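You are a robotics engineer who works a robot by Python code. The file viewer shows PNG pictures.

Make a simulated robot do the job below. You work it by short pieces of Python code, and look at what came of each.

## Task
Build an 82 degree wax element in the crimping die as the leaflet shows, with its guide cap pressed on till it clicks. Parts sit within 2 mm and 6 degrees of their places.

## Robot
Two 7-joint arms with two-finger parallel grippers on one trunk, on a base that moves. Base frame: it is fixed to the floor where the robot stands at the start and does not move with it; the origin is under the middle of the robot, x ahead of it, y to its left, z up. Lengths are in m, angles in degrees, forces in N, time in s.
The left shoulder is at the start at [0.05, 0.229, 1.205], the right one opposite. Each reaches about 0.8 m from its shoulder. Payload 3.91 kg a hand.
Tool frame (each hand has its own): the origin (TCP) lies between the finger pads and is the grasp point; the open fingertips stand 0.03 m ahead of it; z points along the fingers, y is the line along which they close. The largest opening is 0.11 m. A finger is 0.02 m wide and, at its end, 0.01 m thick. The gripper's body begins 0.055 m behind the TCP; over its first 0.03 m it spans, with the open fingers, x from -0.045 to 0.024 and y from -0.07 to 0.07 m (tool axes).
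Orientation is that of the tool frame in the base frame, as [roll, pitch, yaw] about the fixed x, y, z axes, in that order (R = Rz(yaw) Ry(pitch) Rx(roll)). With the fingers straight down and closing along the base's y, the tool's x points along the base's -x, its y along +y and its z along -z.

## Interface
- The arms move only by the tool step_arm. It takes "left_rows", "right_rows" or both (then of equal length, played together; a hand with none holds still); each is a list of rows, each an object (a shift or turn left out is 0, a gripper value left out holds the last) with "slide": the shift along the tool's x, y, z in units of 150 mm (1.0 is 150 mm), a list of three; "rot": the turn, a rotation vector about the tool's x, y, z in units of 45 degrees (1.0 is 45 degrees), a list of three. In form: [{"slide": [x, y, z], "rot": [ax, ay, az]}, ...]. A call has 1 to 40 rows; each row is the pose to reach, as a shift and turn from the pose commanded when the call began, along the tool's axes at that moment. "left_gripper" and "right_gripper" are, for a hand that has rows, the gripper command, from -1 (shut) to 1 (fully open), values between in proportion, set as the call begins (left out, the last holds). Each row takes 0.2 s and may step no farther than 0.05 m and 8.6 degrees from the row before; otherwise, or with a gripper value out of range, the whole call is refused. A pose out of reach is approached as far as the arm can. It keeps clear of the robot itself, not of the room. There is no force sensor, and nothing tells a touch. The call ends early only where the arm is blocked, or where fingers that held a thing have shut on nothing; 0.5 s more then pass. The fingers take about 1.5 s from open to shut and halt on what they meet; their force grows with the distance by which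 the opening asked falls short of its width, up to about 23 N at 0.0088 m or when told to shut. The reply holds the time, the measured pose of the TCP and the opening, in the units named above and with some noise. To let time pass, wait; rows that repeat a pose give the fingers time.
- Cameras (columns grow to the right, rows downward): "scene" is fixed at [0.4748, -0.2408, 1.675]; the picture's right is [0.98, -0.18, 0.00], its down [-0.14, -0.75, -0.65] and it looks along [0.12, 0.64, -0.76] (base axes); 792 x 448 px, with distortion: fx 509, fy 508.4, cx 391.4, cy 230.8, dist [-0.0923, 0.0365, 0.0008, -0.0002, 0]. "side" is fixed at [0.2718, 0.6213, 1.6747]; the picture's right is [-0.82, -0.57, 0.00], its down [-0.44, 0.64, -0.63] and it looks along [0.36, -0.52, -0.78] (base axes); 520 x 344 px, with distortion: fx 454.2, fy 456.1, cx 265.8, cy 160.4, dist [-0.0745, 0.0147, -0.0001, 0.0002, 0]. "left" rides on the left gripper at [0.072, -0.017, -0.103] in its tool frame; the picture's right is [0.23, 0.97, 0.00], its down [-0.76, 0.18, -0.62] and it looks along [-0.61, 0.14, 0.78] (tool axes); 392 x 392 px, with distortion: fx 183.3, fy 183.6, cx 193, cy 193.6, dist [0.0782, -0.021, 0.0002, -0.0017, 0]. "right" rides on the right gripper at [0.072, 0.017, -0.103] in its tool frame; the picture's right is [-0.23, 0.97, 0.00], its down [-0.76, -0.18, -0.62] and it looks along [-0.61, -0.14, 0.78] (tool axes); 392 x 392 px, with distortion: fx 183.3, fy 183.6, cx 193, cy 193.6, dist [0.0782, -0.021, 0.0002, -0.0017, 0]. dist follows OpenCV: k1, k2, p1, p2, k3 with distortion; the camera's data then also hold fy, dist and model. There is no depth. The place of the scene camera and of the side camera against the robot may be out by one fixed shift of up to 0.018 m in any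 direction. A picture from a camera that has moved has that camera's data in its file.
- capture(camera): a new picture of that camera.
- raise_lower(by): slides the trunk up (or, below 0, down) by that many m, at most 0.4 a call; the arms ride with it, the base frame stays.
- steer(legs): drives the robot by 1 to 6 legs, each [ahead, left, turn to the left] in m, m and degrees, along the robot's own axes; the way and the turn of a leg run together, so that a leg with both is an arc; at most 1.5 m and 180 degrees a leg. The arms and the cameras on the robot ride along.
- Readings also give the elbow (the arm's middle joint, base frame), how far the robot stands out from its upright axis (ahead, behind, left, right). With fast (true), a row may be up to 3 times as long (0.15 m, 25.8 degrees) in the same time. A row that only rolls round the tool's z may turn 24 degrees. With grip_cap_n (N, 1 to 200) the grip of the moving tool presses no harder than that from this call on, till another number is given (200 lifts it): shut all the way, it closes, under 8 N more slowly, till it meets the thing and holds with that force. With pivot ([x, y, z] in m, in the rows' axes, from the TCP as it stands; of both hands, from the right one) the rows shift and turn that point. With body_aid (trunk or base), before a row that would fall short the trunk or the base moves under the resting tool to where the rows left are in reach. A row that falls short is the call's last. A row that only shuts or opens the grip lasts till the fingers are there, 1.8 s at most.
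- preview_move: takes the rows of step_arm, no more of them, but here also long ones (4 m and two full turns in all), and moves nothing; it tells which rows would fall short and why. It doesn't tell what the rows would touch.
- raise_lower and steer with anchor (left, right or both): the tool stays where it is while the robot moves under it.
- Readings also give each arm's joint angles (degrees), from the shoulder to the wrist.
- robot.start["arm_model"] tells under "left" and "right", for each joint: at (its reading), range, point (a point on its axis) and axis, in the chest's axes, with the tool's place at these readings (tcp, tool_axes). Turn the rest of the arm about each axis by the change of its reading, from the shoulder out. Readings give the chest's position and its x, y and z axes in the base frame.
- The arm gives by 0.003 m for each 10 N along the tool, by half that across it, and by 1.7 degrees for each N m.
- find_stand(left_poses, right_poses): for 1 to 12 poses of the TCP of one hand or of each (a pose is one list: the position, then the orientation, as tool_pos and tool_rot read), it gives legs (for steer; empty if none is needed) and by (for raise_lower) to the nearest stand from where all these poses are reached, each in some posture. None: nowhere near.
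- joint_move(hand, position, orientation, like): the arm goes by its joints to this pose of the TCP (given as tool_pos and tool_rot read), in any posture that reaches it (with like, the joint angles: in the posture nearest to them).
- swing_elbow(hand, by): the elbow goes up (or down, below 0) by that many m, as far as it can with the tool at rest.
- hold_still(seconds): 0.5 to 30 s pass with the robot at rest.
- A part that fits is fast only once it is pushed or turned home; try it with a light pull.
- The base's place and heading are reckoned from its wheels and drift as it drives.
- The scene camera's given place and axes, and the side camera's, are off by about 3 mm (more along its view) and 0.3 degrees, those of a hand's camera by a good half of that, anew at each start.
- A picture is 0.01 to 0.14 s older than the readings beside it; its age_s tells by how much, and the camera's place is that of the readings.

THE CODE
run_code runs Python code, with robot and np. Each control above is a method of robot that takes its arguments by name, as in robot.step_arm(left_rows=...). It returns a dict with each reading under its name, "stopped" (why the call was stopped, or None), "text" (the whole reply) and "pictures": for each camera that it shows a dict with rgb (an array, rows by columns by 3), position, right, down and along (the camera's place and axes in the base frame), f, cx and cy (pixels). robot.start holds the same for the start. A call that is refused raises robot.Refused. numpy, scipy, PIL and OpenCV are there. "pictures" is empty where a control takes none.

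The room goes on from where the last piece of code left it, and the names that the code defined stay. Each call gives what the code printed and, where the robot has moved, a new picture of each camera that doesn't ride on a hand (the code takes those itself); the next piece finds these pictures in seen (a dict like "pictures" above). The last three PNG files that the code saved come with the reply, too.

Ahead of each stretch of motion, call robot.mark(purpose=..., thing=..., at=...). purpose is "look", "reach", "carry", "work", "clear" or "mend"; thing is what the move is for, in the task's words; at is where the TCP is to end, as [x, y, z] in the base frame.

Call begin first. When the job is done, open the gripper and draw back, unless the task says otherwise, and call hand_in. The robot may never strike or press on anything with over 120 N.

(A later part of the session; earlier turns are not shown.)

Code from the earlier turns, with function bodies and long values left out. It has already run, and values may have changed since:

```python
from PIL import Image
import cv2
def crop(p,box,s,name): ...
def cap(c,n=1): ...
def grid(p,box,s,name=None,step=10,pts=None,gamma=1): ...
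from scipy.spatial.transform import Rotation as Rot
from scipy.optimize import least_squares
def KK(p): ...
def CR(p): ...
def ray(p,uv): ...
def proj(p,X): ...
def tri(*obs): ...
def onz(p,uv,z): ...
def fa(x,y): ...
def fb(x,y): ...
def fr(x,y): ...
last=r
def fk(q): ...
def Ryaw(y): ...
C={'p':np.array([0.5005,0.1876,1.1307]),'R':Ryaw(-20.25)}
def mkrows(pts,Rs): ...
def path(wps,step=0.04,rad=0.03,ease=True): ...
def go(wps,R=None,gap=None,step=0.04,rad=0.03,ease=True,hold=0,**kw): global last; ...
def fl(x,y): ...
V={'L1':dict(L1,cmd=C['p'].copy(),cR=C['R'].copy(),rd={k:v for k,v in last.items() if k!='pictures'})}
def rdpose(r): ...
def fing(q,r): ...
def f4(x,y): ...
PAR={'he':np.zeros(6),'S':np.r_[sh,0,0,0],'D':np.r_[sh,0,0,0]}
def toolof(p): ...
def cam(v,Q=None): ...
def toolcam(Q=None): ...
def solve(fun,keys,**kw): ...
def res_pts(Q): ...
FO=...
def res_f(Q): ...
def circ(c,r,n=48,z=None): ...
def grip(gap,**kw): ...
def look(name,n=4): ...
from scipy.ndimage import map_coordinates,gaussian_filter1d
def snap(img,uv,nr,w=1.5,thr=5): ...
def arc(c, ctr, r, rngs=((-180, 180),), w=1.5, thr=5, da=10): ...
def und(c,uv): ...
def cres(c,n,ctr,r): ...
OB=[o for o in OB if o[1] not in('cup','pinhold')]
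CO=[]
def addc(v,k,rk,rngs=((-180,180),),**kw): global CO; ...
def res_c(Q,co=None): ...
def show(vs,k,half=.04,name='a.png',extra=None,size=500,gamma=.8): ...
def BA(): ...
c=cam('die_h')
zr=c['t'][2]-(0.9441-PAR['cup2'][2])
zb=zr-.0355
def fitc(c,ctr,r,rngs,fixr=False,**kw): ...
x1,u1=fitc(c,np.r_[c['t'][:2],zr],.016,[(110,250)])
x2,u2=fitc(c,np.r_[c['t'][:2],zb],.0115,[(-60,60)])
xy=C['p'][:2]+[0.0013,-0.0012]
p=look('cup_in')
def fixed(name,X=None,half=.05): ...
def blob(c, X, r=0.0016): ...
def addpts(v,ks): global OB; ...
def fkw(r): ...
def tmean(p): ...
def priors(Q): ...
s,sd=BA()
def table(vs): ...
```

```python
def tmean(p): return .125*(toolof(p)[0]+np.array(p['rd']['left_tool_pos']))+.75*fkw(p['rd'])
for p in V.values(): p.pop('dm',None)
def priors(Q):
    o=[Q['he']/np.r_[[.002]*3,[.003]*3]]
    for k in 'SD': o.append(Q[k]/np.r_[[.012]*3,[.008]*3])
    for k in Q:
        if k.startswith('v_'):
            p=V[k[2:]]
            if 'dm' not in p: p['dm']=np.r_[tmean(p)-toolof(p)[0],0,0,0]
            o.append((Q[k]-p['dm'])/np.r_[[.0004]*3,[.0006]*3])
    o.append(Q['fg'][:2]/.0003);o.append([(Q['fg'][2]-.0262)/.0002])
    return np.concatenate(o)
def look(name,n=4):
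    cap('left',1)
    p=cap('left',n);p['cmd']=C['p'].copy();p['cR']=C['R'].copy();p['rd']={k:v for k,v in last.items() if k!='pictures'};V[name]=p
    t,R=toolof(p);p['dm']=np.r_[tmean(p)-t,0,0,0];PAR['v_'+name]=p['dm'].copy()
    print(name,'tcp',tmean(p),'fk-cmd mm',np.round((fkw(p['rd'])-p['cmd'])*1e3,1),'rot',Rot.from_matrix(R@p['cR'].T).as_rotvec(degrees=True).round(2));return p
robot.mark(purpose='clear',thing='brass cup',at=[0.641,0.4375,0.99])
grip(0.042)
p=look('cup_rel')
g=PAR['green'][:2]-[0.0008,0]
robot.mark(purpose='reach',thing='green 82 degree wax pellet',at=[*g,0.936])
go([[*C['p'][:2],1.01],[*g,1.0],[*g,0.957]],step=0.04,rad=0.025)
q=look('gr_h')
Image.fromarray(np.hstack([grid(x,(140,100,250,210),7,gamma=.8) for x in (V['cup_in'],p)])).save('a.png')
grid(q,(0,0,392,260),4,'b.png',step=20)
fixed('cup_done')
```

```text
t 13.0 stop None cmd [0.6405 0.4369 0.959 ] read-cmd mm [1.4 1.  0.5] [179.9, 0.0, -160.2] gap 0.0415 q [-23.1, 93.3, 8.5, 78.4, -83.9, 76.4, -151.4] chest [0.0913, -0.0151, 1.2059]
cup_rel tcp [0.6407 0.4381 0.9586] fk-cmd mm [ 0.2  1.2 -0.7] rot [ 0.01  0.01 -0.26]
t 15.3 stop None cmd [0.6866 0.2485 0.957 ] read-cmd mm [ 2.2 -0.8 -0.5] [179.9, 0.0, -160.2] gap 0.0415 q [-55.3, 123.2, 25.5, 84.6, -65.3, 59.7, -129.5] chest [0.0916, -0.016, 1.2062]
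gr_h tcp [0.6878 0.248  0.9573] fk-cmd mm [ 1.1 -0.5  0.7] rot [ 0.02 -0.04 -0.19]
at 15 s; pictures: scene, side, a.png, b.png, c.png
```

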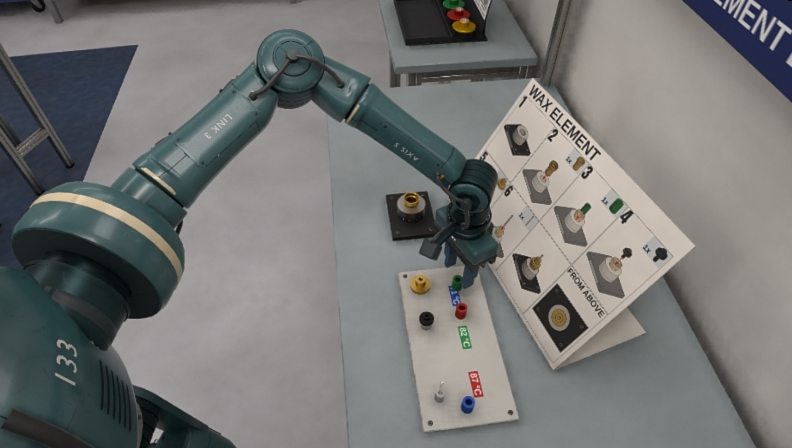

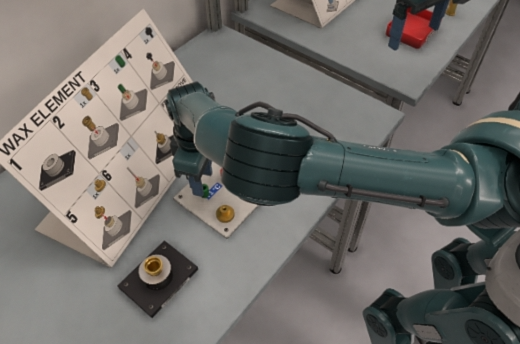

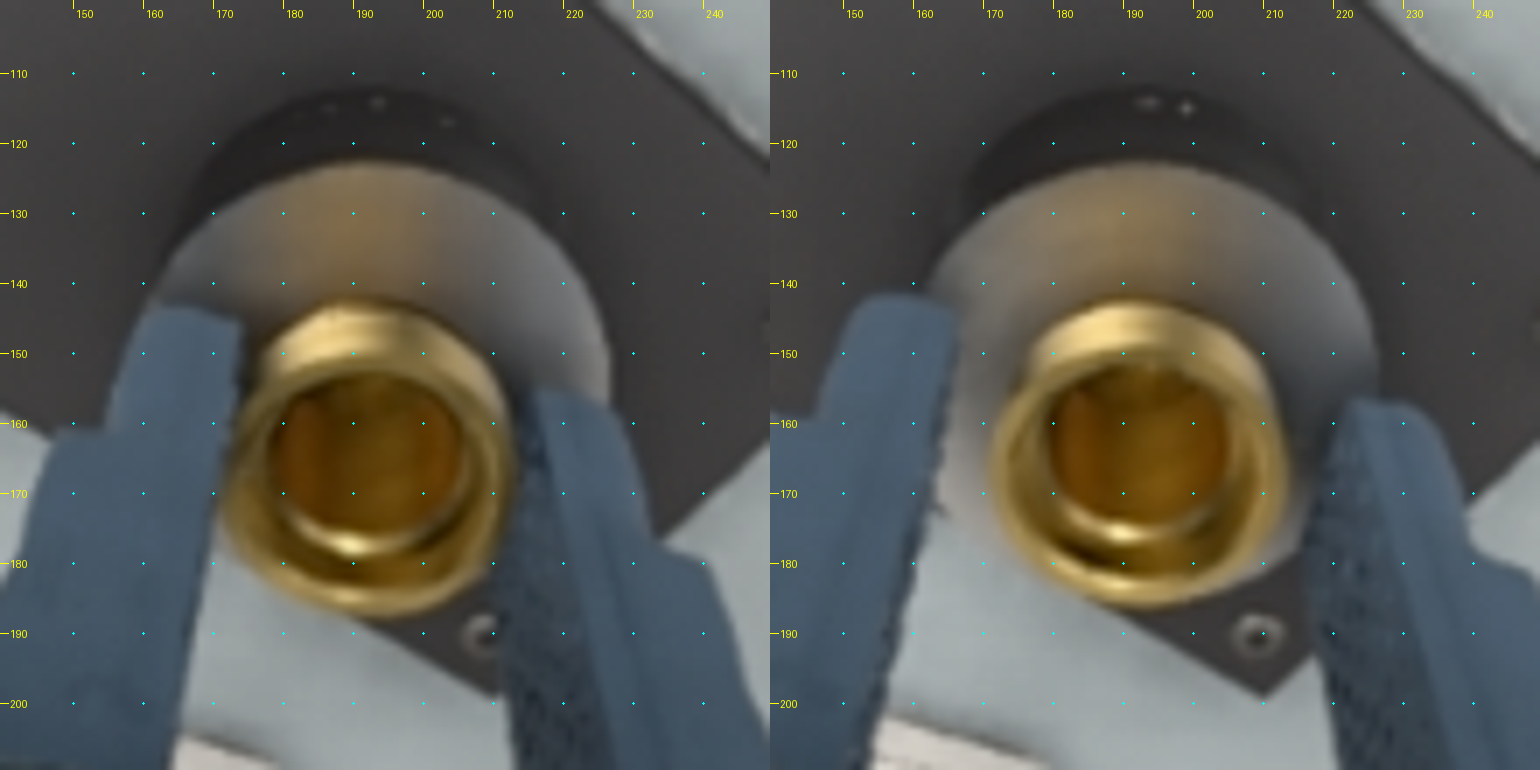

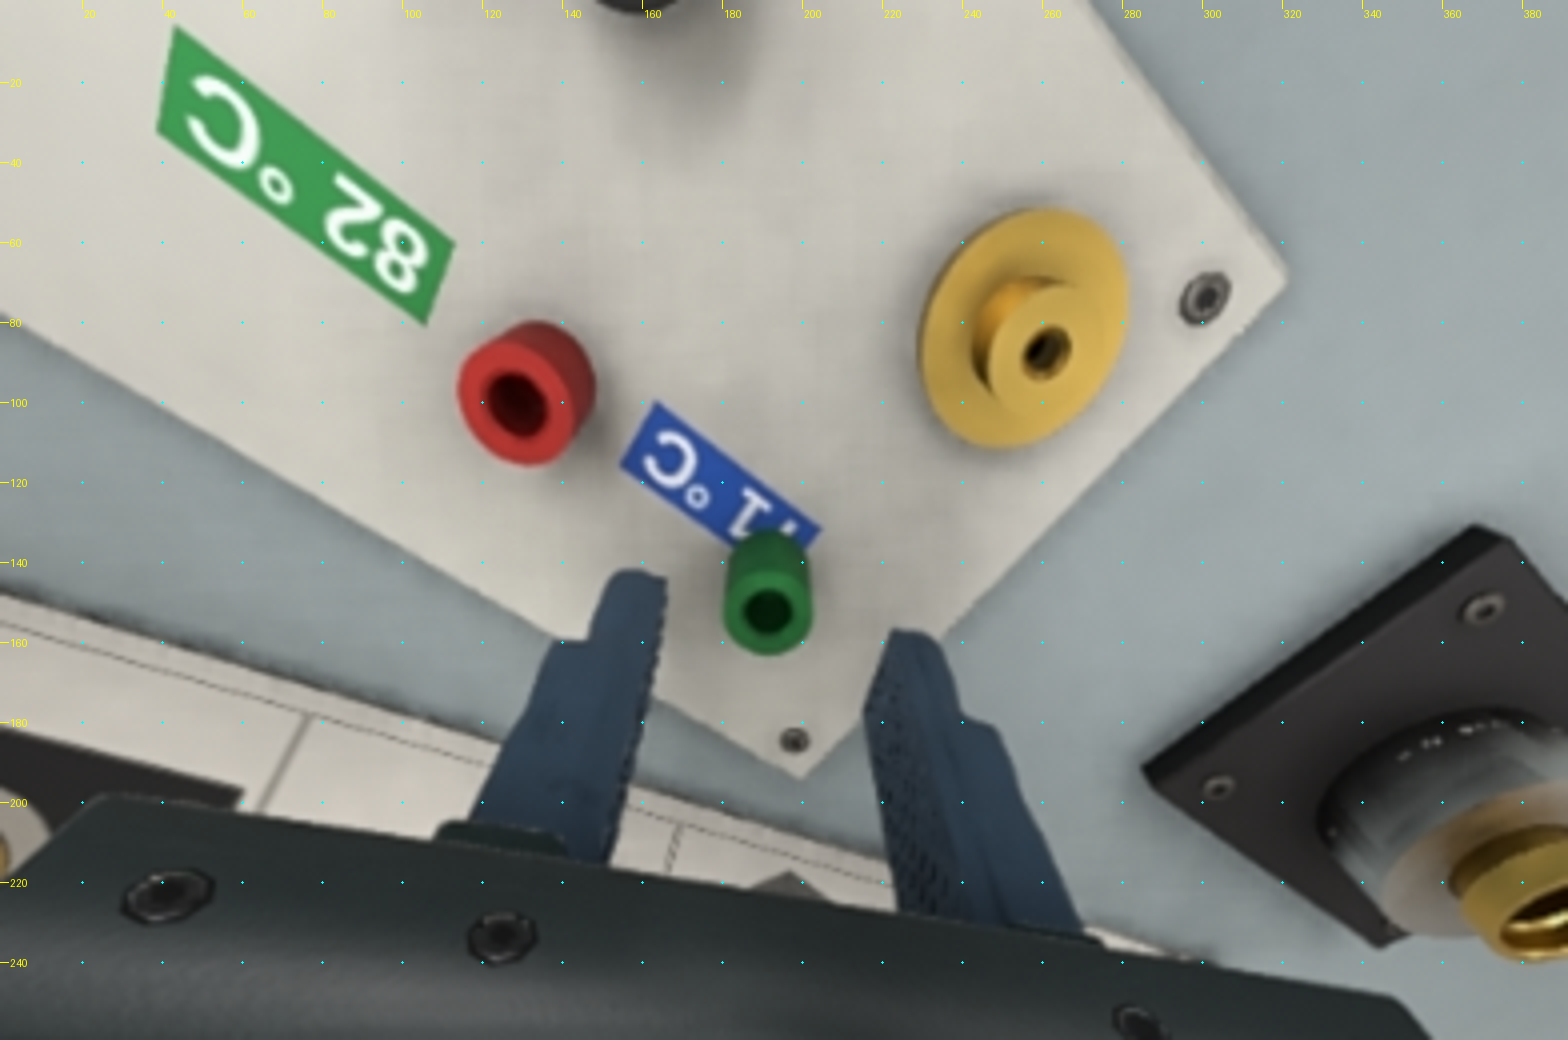

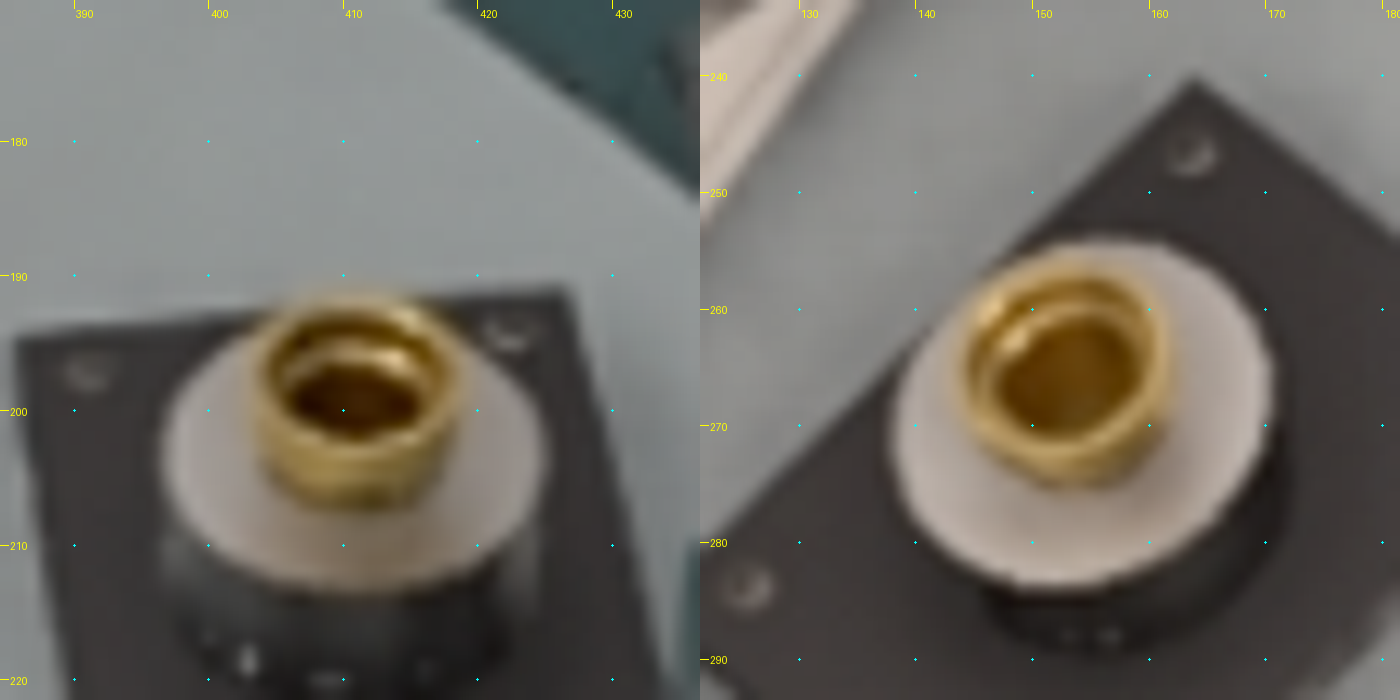

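```python
OB+=[('gr_h',k,f4(*v)) for k,v in dict(scr_cap=(1205,298),scr_green=(794,741),red=(519,405),green=(768,611),cap=(1047,353),g1=(175,24),g2=(156,131),g3=(457,242),ds1=(1484,609),ds2=(1219,789)).items()]
addpts('cup_rel',['ds1','ds2','ds3','ds4'])
BA()
addc('cup_rel','die','r_die',[(-90,60)])
PAR['r_pel']=np.array([.0092]);PAR['r_pelb']=np.array([.0092,-.024]);PAR['r_pelh']=np.array([.005])
for v,k in [('gr_h','green'),('gr_h','red'),('cup_h2','green'),('cup_h2','red'),('cup_h','blue'),('cup_h2','blue')]:
    addc(v,k,'r_pel',[(100,260)],da=20);addc(v,k,'r_pelb',[(-60,60)],da=20);addc(v,k,'r_pelh',[(-90,90)],da=30)
PAR['cupd']=PAR['die']+[0,0,.016];PAR['r_cup']=np.array([.016]);PAR['r_cupi']=np.array([.0135])
addc('cup_rel','cupd','r_cup',[(90,270)],w=1);addc('cup_h2','cup2','r_cup',[(90,270)],w=1)
addc('cup_rel','cupd','r_cupi',[(-50,50)],w=1);addc('cup_h2','cup2','r_cupi',[(-50,50)],w=1);addc('gr_h','cupd','r_cupi',[(0,80)],w=1.5)
for v in('S_cup_done','D_cup_done'): addc(v,'cupd','r_cupi',da=20,w=1)
s,sd=BA()
for k in ['die','r_die','he','fg','cup2','cupd','r_cup','r_cupi','green','red','blue','r_pel','r_pelb','r_pelh','g1','g3','cap','boot']: print(k,PAR[k],sd[k])
table(['cup_h','cup_h2','die_h','cup_in','cup_rel','gr_h'])
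show(['cup_rel','gr_h','S_cup_done','D_cup_done'],'cupd',.025,size=600)
show(['gr_h','cup_h2'],'green',.022,'b.png',size=600)
```

```text
cup_rel ds1 [166.1  71.6] [ 1.1 -0.4] -38
  cup_rel ds2 [129.1 142. ] [ 1.  -0.5] -28
  cup_rel ds3 [254.  146.1] [ 0.5 -0.3] -26
  cup_rel ds4 [209.3 190.9] [ 0.5 -0.5] -19
die [0.6416 0.4386 0.9254] [0.0005 0.0004 0.0008]
r_die [0.0282] [0.0001]
he [-0.0029  0.0006 -0.0008 -0.006   0.0019 -0.0022] [0.0005 0.0003 0.0006 0.0013 0.0016 0.001 ]
fg [0.0002 0.0001 0.0262 0.0095 0.0014] [0.0003 0.0003 0.0002 0.0001 0.0002]
cup2 [0.6936 0.1586 0.928 ] [0.0005 0.0004 0.0009]
cupd [0.6414 0.4382 0.9423] [0.0005 0.0004 0.0007]
r_cup [0.0162] [0.0001]
r_cupi [0.0136] [0.0001]
green [0.6874 0.2473 0.9159] [0.0005 0.0004 0.0008]
red [0.6789 0.1892 0.915 ] [0.0005 0.0004 0.0008]
blue [0.6451 0.0248 0.9149] [0.0005 0.0005 0.0008]
r_pel [0.0099] [0.0001]
r_pelb [ 0.0095 -0.0231] [0.0002 0.0004]
r_pelh [0.0051] [0.0001]
g1 [0.6654 0.1239 0.8918] [0.0005 0.0004 0.0008]
g3 [0.6681 0.1676 0.8909] [0.0005 0.0004 0.0009]
cap [0.6221 0.2623 0.9143] [0.0004 0.0004 0.0008]
boot [0.614  0.1788 0.9259] [0.0004 0.0004 0.0008]
cup_h fit [0.6332 0.0971 0.9839] | minus cmd: fit [ 0.8 -1.4 -1.1] cam [ 0.6 -1.  -1.5] read [ 1.8 -1.1 -1.7] fk [ 0.8 -1.5 -1.5]
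cup_h2 fit [0.6926 0.1547 0.968 ] | minus cmd: fit [ 1.1 -1.3 -1. ] cam [ 0.9 -0.1 -0.7] read [0.7 0.  0.9] fk [ 0.8 -1.8 -0.9]
die_h fit [0.64   0.4391 0.9881] | minus cmd: fit [ 0.8  0.9 -0.9] cam [ 0.9 -0.3 -1.9] read [ 2.1 -0.   1.2] fk [ 0.9  0.9 -0.9]
cup_in fit [0.641  0.4379 0.9589] | minus cmd: fit [ 0.5  1.  -0.1] cam [-1.1  1.1  0.1] read [1.3 1.  0.5] fk [ 0.7  1.3 -0.1]
cup_rel fit [0.641  0.4379 0.959 ] | minus cmd: fit [0.5 1.  0. ] cam [-1.1  1.2  0.1] read [1.4 1.  0.5] fk [ 0.2  1.2 -0.7]
gr_h fit [0.6876 0.2479 0.9568] | minus cmd: fit [ 1.1 -0.5 -0.2] cam [ 1.   0.5 -1.6] read [ 2.2 -0.8 -0.5] fk [ 1.1 -0.5  0.7]
at 15 s; pictures: a.png, b.png
```

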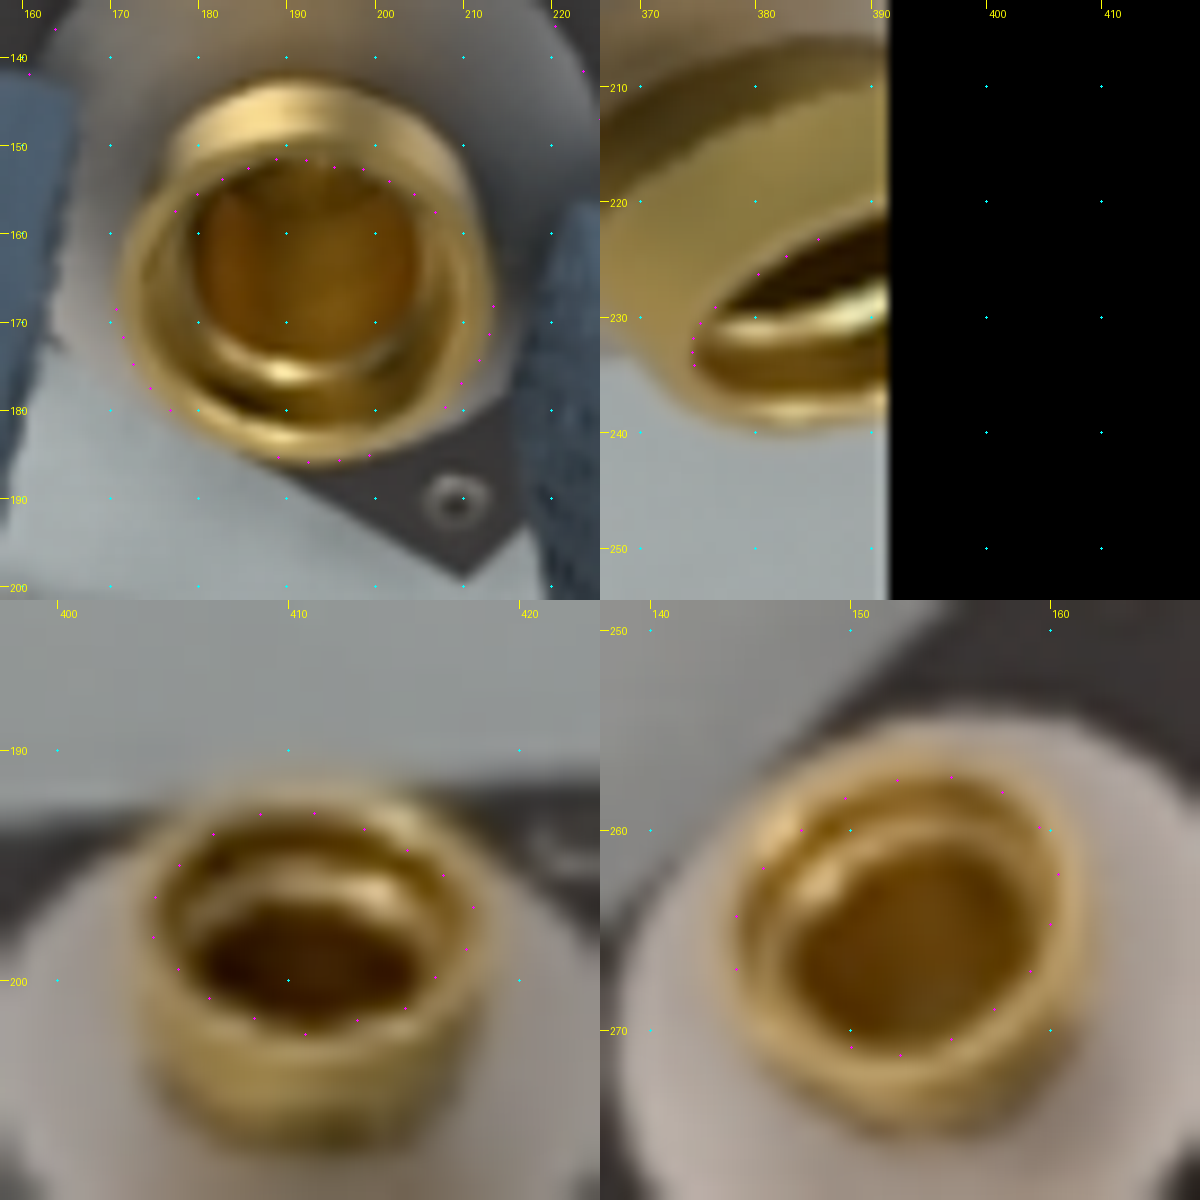

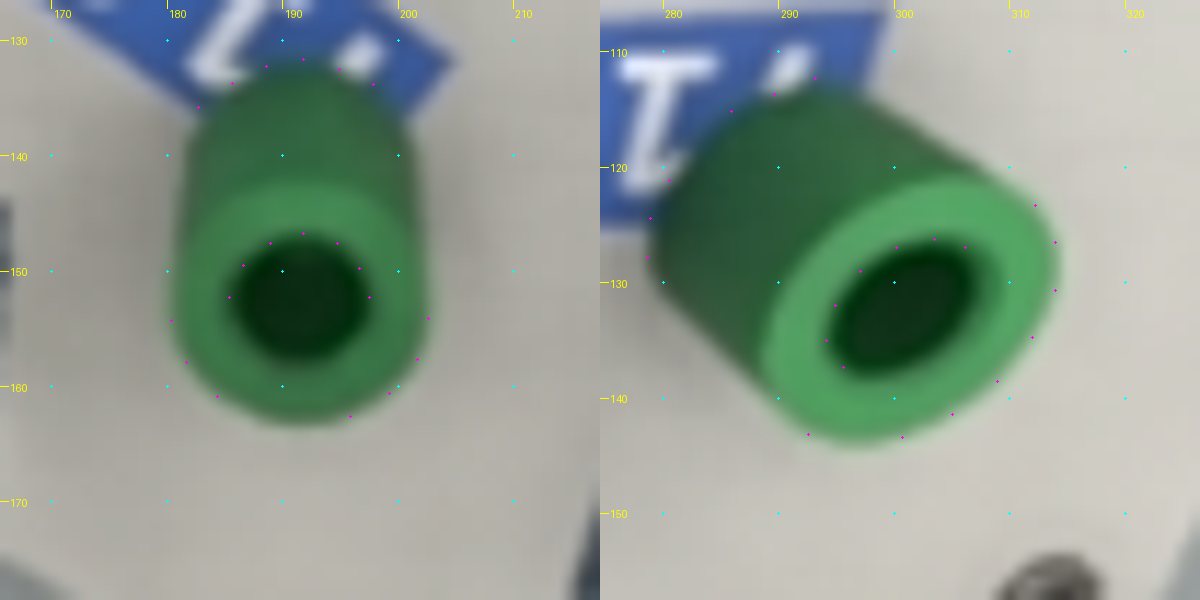

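```python
off=cam('gr_h')['t']-C['p']
tgt=np.array([0.6875,0.2474,0.9347])
robot.mark(purpose='reach',thing='green 82 degree wax pellet',at=tgt.tolist())
go([tgt-off],gap=0.032,step=0.016)
p=look('gr_g0')
u=proj(cam('gr_g0'),PAR['green']+[0.007,0,0])[0].round().astype(int);col=p['rgb'][u[1],u[0]].astype(int);print(col)
assert col[1]>col[0]+25
r=grip(0,grip_cap_n=12)
q=look('gr_g1')
Image.fromarray(np.hstack([grid(x,(150,120,235,200),9,gamma=.8) for x in (p,q)])).save('a.png')
assert 0.015<r['left_finger_gap']<0.022
d=PAR['cupd'][:2]-[0.0007,0.0009]
robot.mark(purpose='carry',thing='green 82 degree wax pellet',at=[*PAR['cupd'][:2],0.97])
go([[*C['p'][:2],1.015],[*d,1.02],[*d,0.994]],step=0.04,rad=0.03)
p=look('gr_d')
grid(p,(140,100,250,200),9,'b.png',gamma=.8)
```

```text
t 16.0 stop None cmd [0.6864 0.2479 0.9349] read-cmd mm [ 2.5 -0.8  0.6] [179.9, 0.0, -160.2] gap 0.0316 q [-59.0, 124.0, 25.8, 83.7, -65.2, 56.5, -129.5] chest [0.0917, -0.016, 1.2062]
gr_g0 tcp [0.688  0.2468 0.9353] fk-cmd mm [ 1.6 -1.3  0.6] rot [ 0.05 -0.02 -0.23]
[29 68 37]
t 17.2 stop None cmd [0.6864 0.2479 0.9349] read-cmd mm [ 2.5 -0.8  0.9] [179.9, 0.0, -160.2] gap 0.0182 q [-59.0, 124.0, 25.8, 83.7, -65.2, 56.5, -129.5] chest [0.0916, -0.016, 1.2062]
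gr_g1 tcp [0.688  0.2468 0.9355] fk-cmd mm [ 1.5 -1.3  0.6] rot [ 0.04 -0.04 -0.24]
t 19.6 stop None cmd [0.6407 0.4373 0.994 ] read-cmd mm [ 1.7 -1.1 -0.8] [179.9, 0.0, -160.2] gap 0.0182 q [-16.1, 89.6, 12.5, 79.1, -89.7, 86.4, -151.0] chest [0.0917, -0.016, 1.2066]
gr_d tcp [0.642  0.4371 0.9941] fk-cmd mm [ 1.4 -0.1  0.4] rot [ 0.15  0.05 -0.23]
at 20 s; pictures: scene, side, a.png, b.png
```

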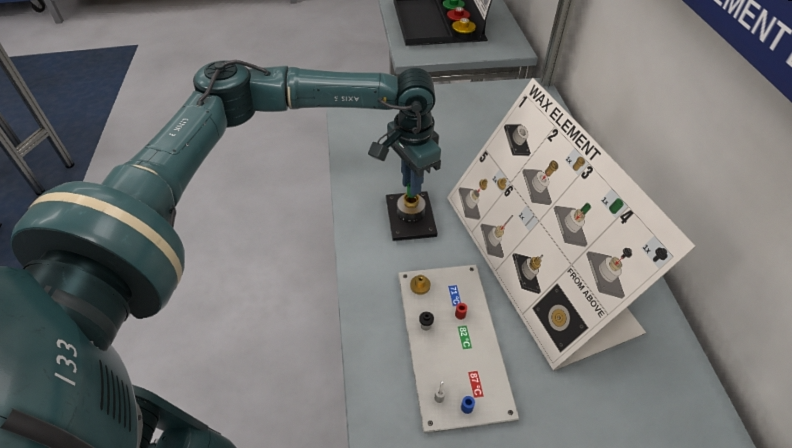

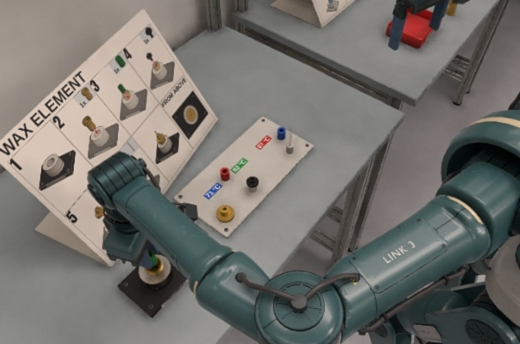

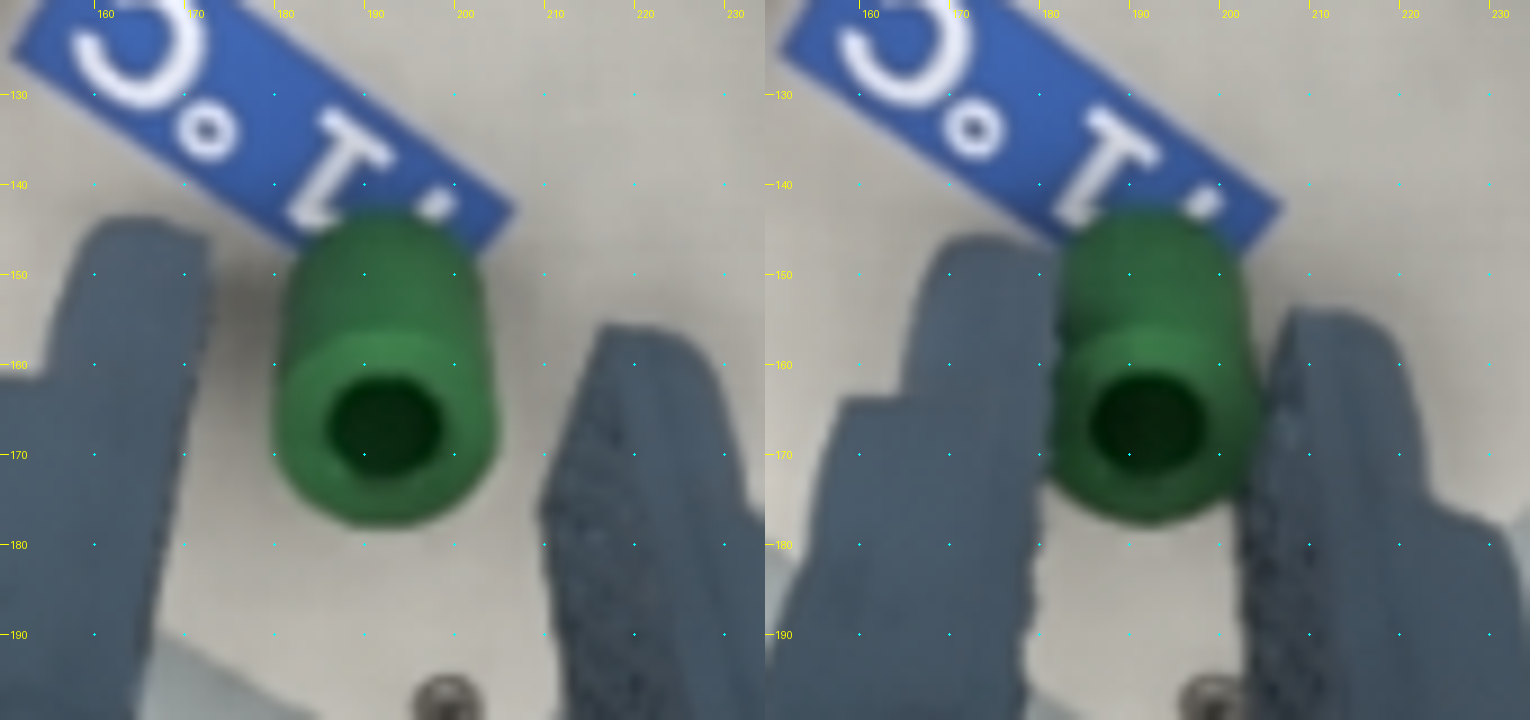

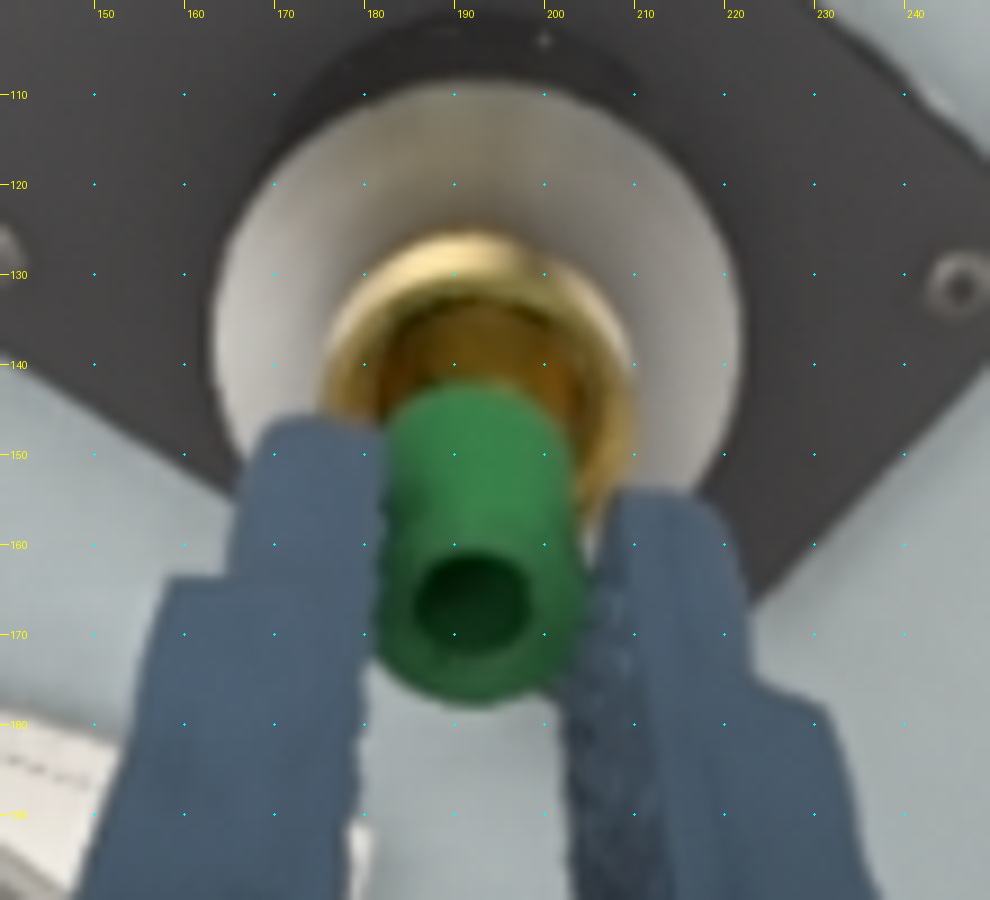

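```python
def loc(v):
    ob=[o for o in OB if o[0]==v];co=[o for o in CO if o[0]==v]
    def f(Q):
        c=cam(v,Q);o=[(proj(c,Q[k])[0]-uv)/.25 for _,k,uv in ob]+[(Q['v_'+v]-V[v]['dm'])/np.r_[[.0005]*3,[.0006]*3]]
        if co:o.append(res_c(Q,co))
        return np.concatenate(o)
    s,sd=solve(f,['v_'+v],loss='soft_l1',f_scale=1.5)
def locdie(v,rng=(-110,100)):
    addpts(v,['ds1','ds2','ds3']);loc(v);addc(v,'die','r_die',[rng]);loc(v);table([v])
locdie('gr_d')
addc('gr_d','cupd','r_cupi',[(-50,50)],w=1)
addpts('gr_g0',['scr_cap','scr_green']);loc('gr_g0')
for v,k in [('gr_g0','green'),('gr_g0','red')]:
    addc(v,k,'r_pel',[(100,260)],da=20);addc(v,k,'r_pelb',[(-60,60)],da=20);addc(v,k,'r_pelh',[(-90,90)],da=30)
def f9(x,y): return (150+x/9-.5,120+y/9-.5)
FO+=[(0.0316,-1,1,f9(213,234)),(0.0316,1,1,f9(601,321)),(0.0316,1,-1,f9(535,510)),(0.0182,1,1,f9(1289-765,304)),(0.0415,-1,1,f4(667,578)),(0.0415,1,1,f4(891,628)),(0.0415,1,-1,f4(863,709))]
s,sd=BA()
for k in ['die','fg','cupd','green','r_pel','r_pelb']: print(k,PAR[k],sd[k])
table(['gr_g0','gr_d'])
c=cam('gr_d');dz=cam('gr_g0')['t'][2]-PAR['green'][2];zt=c['t'][2]-dz;print(dz)
x1,u1=fitc(c,np.r_[c['t'][:2],zt],PAR['r_pelh'][0],[(-90,90)],fixr=True)
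x1,u1=fitc(c,np.r_[c['t'][:2],zt],PAR['r_pel'][0],[(130,210)],fixr=True)
x2,u2=fitc(c,np.r_[c['t'][:2],zt+PAR['r_pelb'][1]],PAR['r_pelb'][0],[(-70,60)],fixr=True)
```

```text
gr_d ds1 [170.7  65.6] [-0.6 -0.4] -34
  gr_d ds2 [137.8 128. ] [-0.6 -0.2] -20
  gr_d ds3 [246.3 131.6] [-0.2 -0.2] -20
gr_d fit [0.642  0.4378 0.994 ] | minus cmd: fit [ 1.2  0.5 -0. ] cam [ 0.3  0.6 -0.7] read [ 1.7 -1.1 -0.8] fk [ 1.4 -0.1  0.4]
  gr_g0 scr_cap [318.4  79.5] [1.4 1.2] -56
  gr_g0 scr_green [199.5 198.8] [-0.2  1.7] -31
die [0.6419 0.4386 0.9248] [0.0004 0.0004 0.0007]
fg [0.0003 0.0001 0.0262 0.0095 0.0011] [0.0003 0.0003 0.0002 0.0001 0.0001]
cupd [0.6416 0.4381 0.9418] [0.0004 0.0004 0.0006]
green [0.6877 0.2473 0.9155] [0.0005 0.0004 0.0007]
r_pel [0.0099] [0.0001]
r_pelb [ 0.0095 -0.023 ] [0.0001 0.0004]
gr_g0 fit [0.6877 0.2469 0.9334] | minus cmd: fit [ 1.2 -1.  -1.5] cam [ 0.9 -0.1 -0.5] read [ 2.5 -0.8  0.6] fk [ 1.6 -1.3  0.6]
gr_d fit [0.642  0.4376 0.9941] | minus cmd: fit [1.3 0.3 0.1] cam [ 0.3  0.6 -0.7] read [ 1.7 -1.1 -0.8] fk [ 1.4 -0.1  0.4]
0.017894477524361352
  circle [641.67 437.55   5.06] z 0.9762 n 19 rms 0.18
  circle [641.9  437.83   9.88] z 0.9762 n 9 rms 0.09
  circle [641.57 437.45   9.55] z 0.9532 n 13 rms 0.25
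at 20 s; pictures: none, as the robot has not moved
```

```python
def gmask(p):
    g=p['rd']['left_finger_gap']/2+.001;c=toolcam();m=np.zeros((392,392),np.uint8)
    for s in(-1,1):
        for (z0,z1,t0,t1) in[(.027,.004,.010,.014),(.006,-.04,.021,.023)]:
            P=[[x,s*(g+t),z] for x in(-.0105,.0105) for z,tt in((z0,t0),(z1,t1)) for t in(0,tt)]
            cv2.fillConvexPoly(m,cv2.convexHull(proj(c,np.array(P)).round().astype(np.int32)),1)
    cv2.fillPoly(m,[np.array([(0,196),(25,196),(290,234),(392,246),(392,392),(0,392)])],1)
    return cv2.dilate(m,np.ones((7,7),np.uint8))
th=np.arctan2(*(PAR['scr_green']-PAR['scr_cap'])[1::-1]);print(np.degrees(th))
ex=np.array([np.cos(th),np.sin(th)]);ey=np.array([-ex[1],ex[0]])
gc=(PAR['g2']+PAR['g3'])[:2]/2
PAR['lab']=np.r_[gc,.8915,th,.008,.022,.085]
PAR['plate']=np.r_[PAR['die'][:2],.8955,th,.045,.060,.8875]
def rect(Q,k):
    if k[0]=='l':
        x,y,z,t,a,b,d=Q['lab'];o=d*(int(k[1])-1)
    else:
        x,y,z,t,a,b,zb=Q['plate'];o=0;z=zb if k=='pb' else z
    ex=np.array([np.cos(t),np.sin(t),0]);ey=np.array([-ex[1],ex[0],0]);c=np.array([x,y,z])+o*ey
    return np.array([c+i*a*ex+j*b*ey for i,j in((-1,-1),(1,-1),(1,1),(-1,1))])
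LO=[]
def addl(v,occ,w=1.5):
    global LO
    LO=[o for o in LO if o[0]!=v];c=cam(v);H,W=c['rgb'].shape[:2];m=gmask(V[v]) if c['f']<200 else np.zeros((H,W),np.uint8)
    for X,r in occ:
        P=np.vstack([circ(X,r+.002,24),circ(X,r+.002,24,z=.892)]);cc=(P-c['position'])@CR(c)
        if (np.hypot(cc[:,0],cc[:,1])<1.8*cc[:,2]).all(): cv2.fillConvexPoly(m,cv2.convexHull(proj(c,P).round().astype(np.int32)),1)
    for k in['l0','l1','l2','pt']:
        for i in range(4):
            P=rect(PAR,k);A,B=P[i],P[(i+1)%4];kk=k
            if k=='pt':
                out=np.cross(B-A,[0,0,1]);dd=(c['position']-A)@out/np.linalg.norm(out)
                if dd>0: kk='pb';P=rect(PAR,kk);A,B=P[i],P[(i+1)%4]
                if i==3 and dd>-.02: continue
            n=int(np.linalg.norm(B-A)/(.008 if k=='pt' else .005));X=A+np.linspace(.15,.85,n)[:,None]*(B-A)
            cc=(X-c['position'])@CR(c);X=X[np.hypot(cc[:,0],cc[:,1])<1.5*cc[:,2]]
            if not len(X): continue
            uv=proj(c,X);t=proj(c,X+(B-A)*.01)-uv;t/=np.linalg.norm(t,axis=1)[:,None]
            ok=np.array([4<a<W-5 and 4<b<H-5 and not m[int(b+.5),int(a+.5)] for a,b in uv])
            if ok.sum()<2: continue
            e=snap(c['rgb'],uv[ok],np.c_[-t[:,1],t[:,0]][ok],w,15)
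            if len(e): LO.append((v,kk,i,und(c,e),e))
def res_l(Q,lo=None):
    lo=LO if lo is None else lo;cs={v:cam(v,Q) for v in set(o[0] for o in lo)};rs={k:rect(Q,k) for k in set(o[1] for o in lo)};o=[[]]
    for v,k,i,n,uv in lo:
        c=cs[v];a=rs[k][i]-c['position'];b=rs[k][(i+1)%4]-c['position']
        l=np.array([a[1]*b[2]-a[2]*b[1],a[2]*b[0]-a[0]*b[2],a[0]*b[1]-a[1]*b[0]])@np.c_[c['right'],c['down'],c['along']]
        o.append((n@l/np.hypot(l[0],l[1])*c['f']+Q['eb'][int(k[0]=='l')])/.3)
    return np.concatenate(o)
PAR['eb']=np.zeros(2)
pel=[(PAR[k],.01) for k in('green','red','blue')];die=[(PAR['die'],.029),(PAR['cupd']+[0,0,.03],.017)]
OCC={'L1':pel+die+[(np.array([.6356,.1009,.928]),.016)],'cup_h':pel+die+[(PAR['cup2'],.016)],'cup_h2':pel+die+[(PAR['cup2'],.016)],'cup_g0':pel+die+[(PAR['cup2'],.016)]}
for v in['die_h','cup_rel','gr_h','gr_g0','gr_d']: OCC[v]=pel+die
PAR['v_cup_g0']=np.zeros(6)
OB=[o for o in OB if o[0]!='cup_in'];CO=[o for o in CO if o[0]!='cup_in'];PAR.pop('v_cup_in')
for k in['g1','g2','g3','r1','r2','r3','r4']: OB=[o for o in OB if o[1]!=k];PAR.pop(k)
def res_pts(Q):
    cs={v:cam(v,Q) for v in set(o[0] for o in OB)};o=[]
    for v in sorted(cs):
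        ob=[x for x in OB if x[0]==v];o.append(((proj(cs[v],np.array([Q[x[1]] for x in ob]))-np.array([x[2] for x in ob]))/(.3 if v in('S0','D0','L1') else .45)).ravel())
    return np.concatenate(o)
def BA(): return solve(lambda Q:np.r_[res_pts(Q),priors(Q),res_f(Q),res_c(Q),res_l(Q),Q['eb']/.15],list(PAR),loss='soft_l1',f_scale=1.,max_nfev=12,ftol=1e-4)
import time;t0=time.time()
for w in(3,1.5):
    for v in OCC: addl(v,OCC[v],w)
    s,sd=BA()
print(time.time()-t0,np.sqrt((res_l(PAR)**2).mean())*.3)
for k in ['lab','plate','eb','he','die','fg','cupd','cup2','green','red','blue','r_pel','r_pelb','cap','boot']: print(k,PAR[k],sd[k])
table(OCC)
Image.fromarray(np.vstack([np.hstack([grid(V[v],(0,0,392,250),2.2,step=1000,pts=np.vstack([o[4] for o in LO+CO if o[0]==v]+[[o[2] for o in OB if o[0]==v]])) for v in vs]) for vs in(['gr_h','gr_g0'],['gr_d','cup_h'])])).save('a.png')
```

```text
-3.581790876309403
10.122035503387451 0.17000525261549523
lab [ 0.675   0.1453  0.8915 -0.06    0.0078  0.0218  0.0851] [0.0005 0.0003 0.0007 0.0012 0.0001 0.0001 0.0002]
plate [ 0.6554  0.4376  0.8941 -0.0573  0.0316  0.06    0.8847] [0.0003 0.0005 0.001  0.0021 0.0003 0.0003 0.0007]
eb [ 0.0373 -0.0619] [0.1248 0.064 ]
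he [-0.0031  0.0009  0.     -0.0042  0.001  -0.0026] [0.0004 0.0003 0.0005 0.0012 0.0013 0.0011]
die [0.6423 0.4385 0.9242] [0.0005 0.0004 0.0007]
fg [0.0002 0.     0.0262 0.0095 0.0011] [0.0003 0.0003 0.0002 0.0001 0.0001]
cupd [0.6419 0.438  0.9414] [0.0005 0.0004 0.0007]
cup2 [0.6939 0.1586 0.9281] [0.0006 0.0004 0.0011]
green [0.6878 0.2471 0.9158] [0.0005 0.0004 0.0008]
red [0.6793 0.1891 0.9154] [0.0005 0.0003 0.0008]
blue [0.6456 0.025  0.9149] [0.0005 0.0005 0.0007]
r_pel [0.0098] [0.0001]
r_pelb [ 0.0096 -0.0229] [0.0001 0.0004]
cap [0.6226 0.2622 0.9137] [0.0004 0.0005 0.0008]
boot [0.6146 0.1788 0.9254] [0.0004 0.0004 0.0008]
L1 fit [0.5014 0.1874 1.1302] | minus cmd: fit [ 0.9 -0.2 -0.5] cam [ 0.8 -0.4 -0.7] read [0. 0. 0.] fk [ 1.1 -1.  -0.4]
cup_h fit [0.6334 0.097  0.9842] | minus cmd: fit [ 1.  -1.5 -0.8] cam [ 0.6 -1.  -1.5] read [ 1.8 -1.1 -1.7] fk [ 0.8 -1.5 -1.5]
cup_h2 fit [0.6927 0.1548 0.9684] | minus cmd: fit [ 1.2 -1.2 -0.6] cam [ 0.9 -0.1 -0.7] read [0.7 0.  0.9] fk [ 0.8 -1.8 -0.9]
cup_g0 fit [0.6933 0.1592 0.9442] | minus cmd: fit [ 0.7 -0.  -0.6] cam [ 1.3  1.  -0.7] read [ 1.7  0.4 -0.9] fk [ 0.7 -0.1 -0.9]
die_h fit [0.6401 0.4388 0.9883] | minus cmd: fit [ 0.9  0.7 -0.7] cam [ 0.9 -0.3 -1.9] read [ 2.1 -0.   1.2] fk [ 0.9  0.9 -0.9]
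cup_rel fit [0.6411 0.4376 0.9589] | minus cmd: fit [ 0.6  0.7 -0.1] cam [-1.1  1.2  0.1] read [1.4 1.  0.5] fk [ 0.2  1.2 -0.7]
gr_h fit [0.6877 0.2476 0.9569] | minus cmd: fit [ 1.2 -0.8 -0.1] cam [ 1.   0.5 -1.6] read [ 2.2 -0.8 -0.5] fk [ 1.1 -0.5  0.7]
gr_g0 fit [0.6876 0.2468 0.9341] | minus cmd: fit [ 1.1 -1.1 -0.8] cam [ 0.9 -0.1 -0.5] read [ 2.5 -0.8  0.6] fk [ 1.6 -1.3  0.6]
gr_d fit [0.6421 0.4375 0.9939] | minus cmd: fit [ 1.4  0.2 -0.1] cam [ 0.3  0.6 -0.7] read [ 1.7 -1.1 -0.8] fk [ 1.4 -0.1  0.4]
at 20 s; pictures: a.png
```

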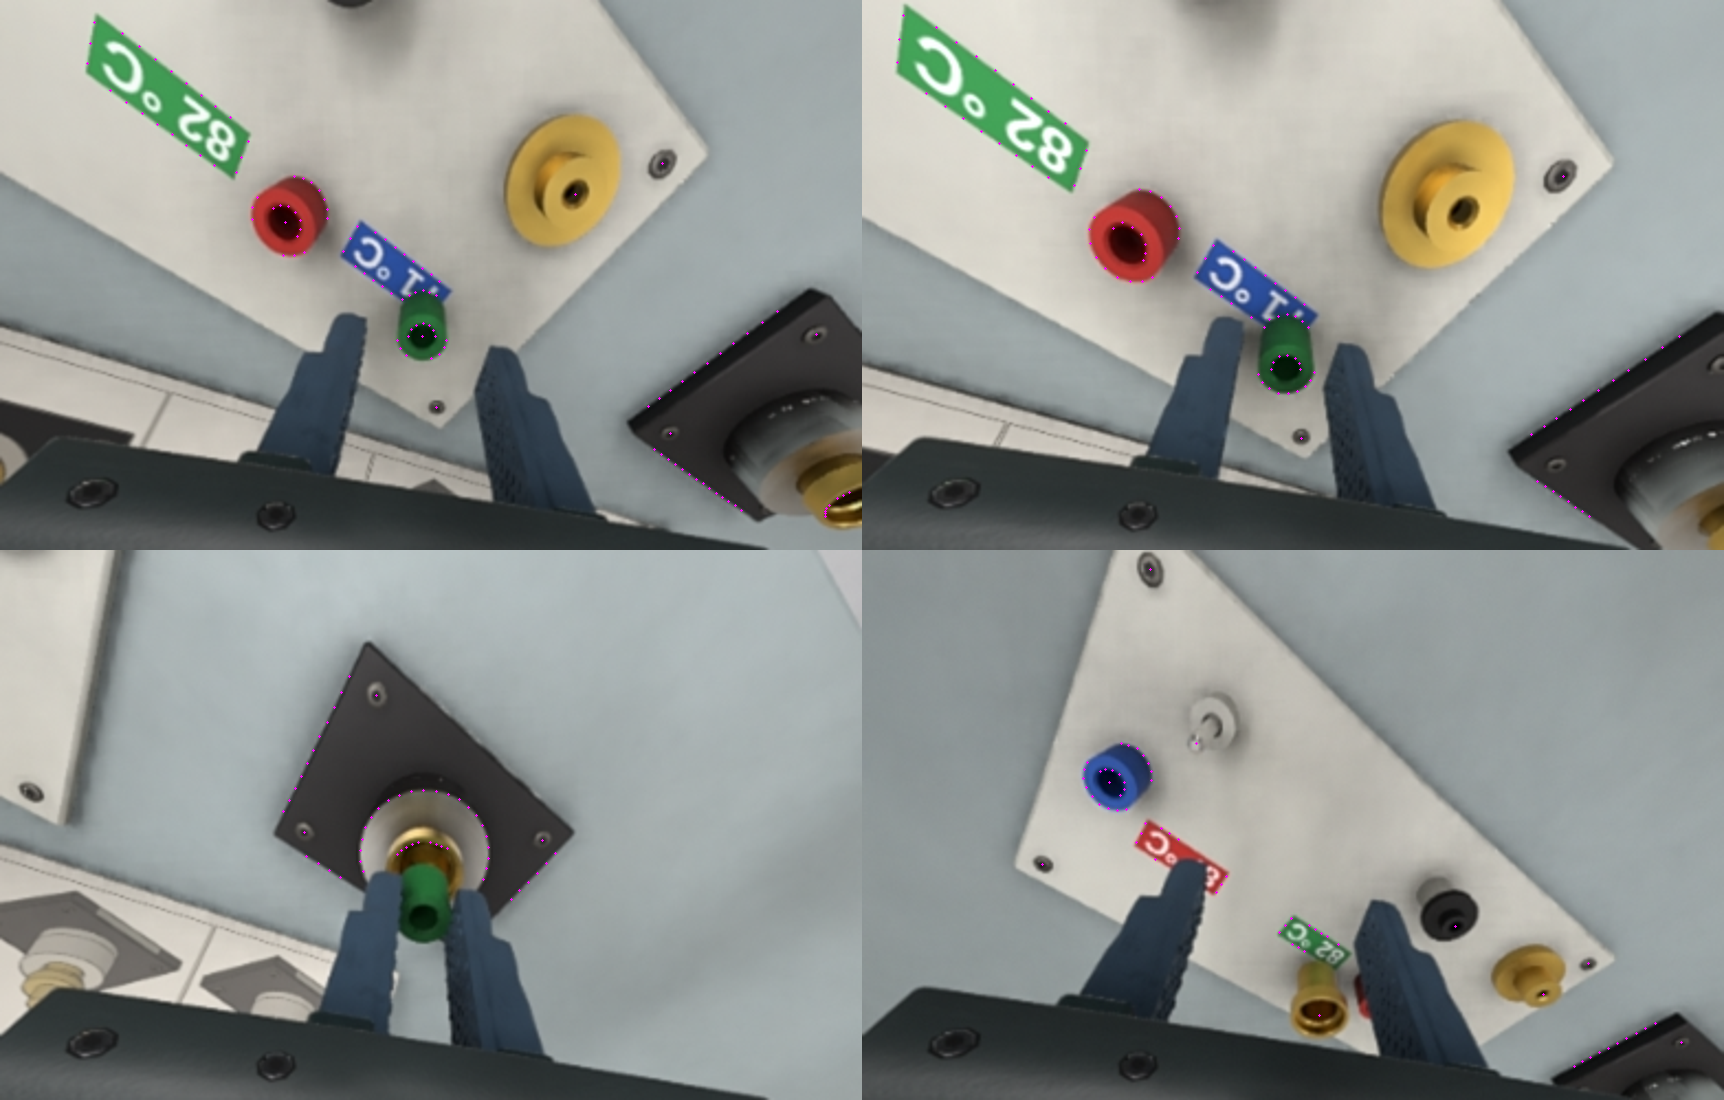

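```python
dd=.045-PAR['plate'][4];PAR['plate']=PAR['plate']+np.r_[-dd*np.cos(PAR['plate'][3]),-dd*np.sin(PAR['plate'][3]),0,0,dd,0,0]
def BA(): return solve(lambda Q:np.r_[res_pts(Q),priors(Q),res_f(Q),res_c(Q),res_l(Q),Q['eb']/.15,(Q['plate'][4]-.045)/1e-4],list(PAR),loss='soft_l1',f_scale=1.,max_nfev=12,ftol=1e-4)
def loc(v):
    ob=[o for o in OB if o[0]==v];co=[o for o in CO if o[0]==v];lo=[o for o in LO if o[0]==v]
    def f(Q):
        c=cam(v,Q);o=[(proj(c,Q[k])[0]-uv)/.35 for _,k,uv in ob]+[(Q['v_'+v]-V[v]['dm'])/np.r_[[.0006]*3,[.0006]*3]]
        if co:o.append(res_c(Q,co))
        if lo:o.append(res_l(Q,lo))
        return np.concatenate(o)
    s,sd=solve(f,['v_'+v],loss='soft_l1',f_scale=1.5)
def locdie(v,rng=(-110,100)):
    addpts(v,['ds1','ds2','ds3']);loc(v);addc(v,'die','r_die',[rng]);addl(v,pel+die);loc(v);table([v])
robot.mark(purpose='carry',thing='green 82 degree wax pellet',at=[0.6421,0.4381,0.9697])
xy=C['p'][:2]+[0.0,0.0006]
go([[*xy,0.986],[*xy,0.970]],step=0.007,rad=0.003)
p=look('gr_in');locdie('gr_in',(-90,60))
Image.fromarray(np.hstack([grid(x,(150,115,235,200),9,gamma=.8) for x in (V['gr_d'],p)])).save('a.png')
fixed('gr_in')
```

```text
t 21.0 stop None cmd [0.6407 0.4379 0.97  ] read-cmd mm [1.3 0.6 0.7] [179.9, 0.0, -160.2] gap 0.0182 q [-19.9, 91.9, 9.1, 78.6, -86.0, 79.7, -151.2] chest [0.0917, -0.016, 1.2066]
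gr_in tcp [0.6421 0.4375 0.9704] fk-cmd mm [ 1.4 -0.6  0.5] rot [ 0.04 -0.1  -0.31]
  gr_in ds1 [167.3  68.5] [-0.9  0.1] -37
  gr_in ds2 [131.8 136.9] [-0.8  0.6] -22
  gr_in ds3 [251.2 140.5] [-0.6  0.5] -25
gr_in fit [0.6416 0.4382 0.9698] | minus cmd: fit [ 0.9  0.3 -0.2] cam [ 1.1 -0.  -0.9] read [1.3 0.6 0.7] fk [ 1.4 -0.6  0.5]
at 21 s; pictures: scene, side, a.png, c.png
```

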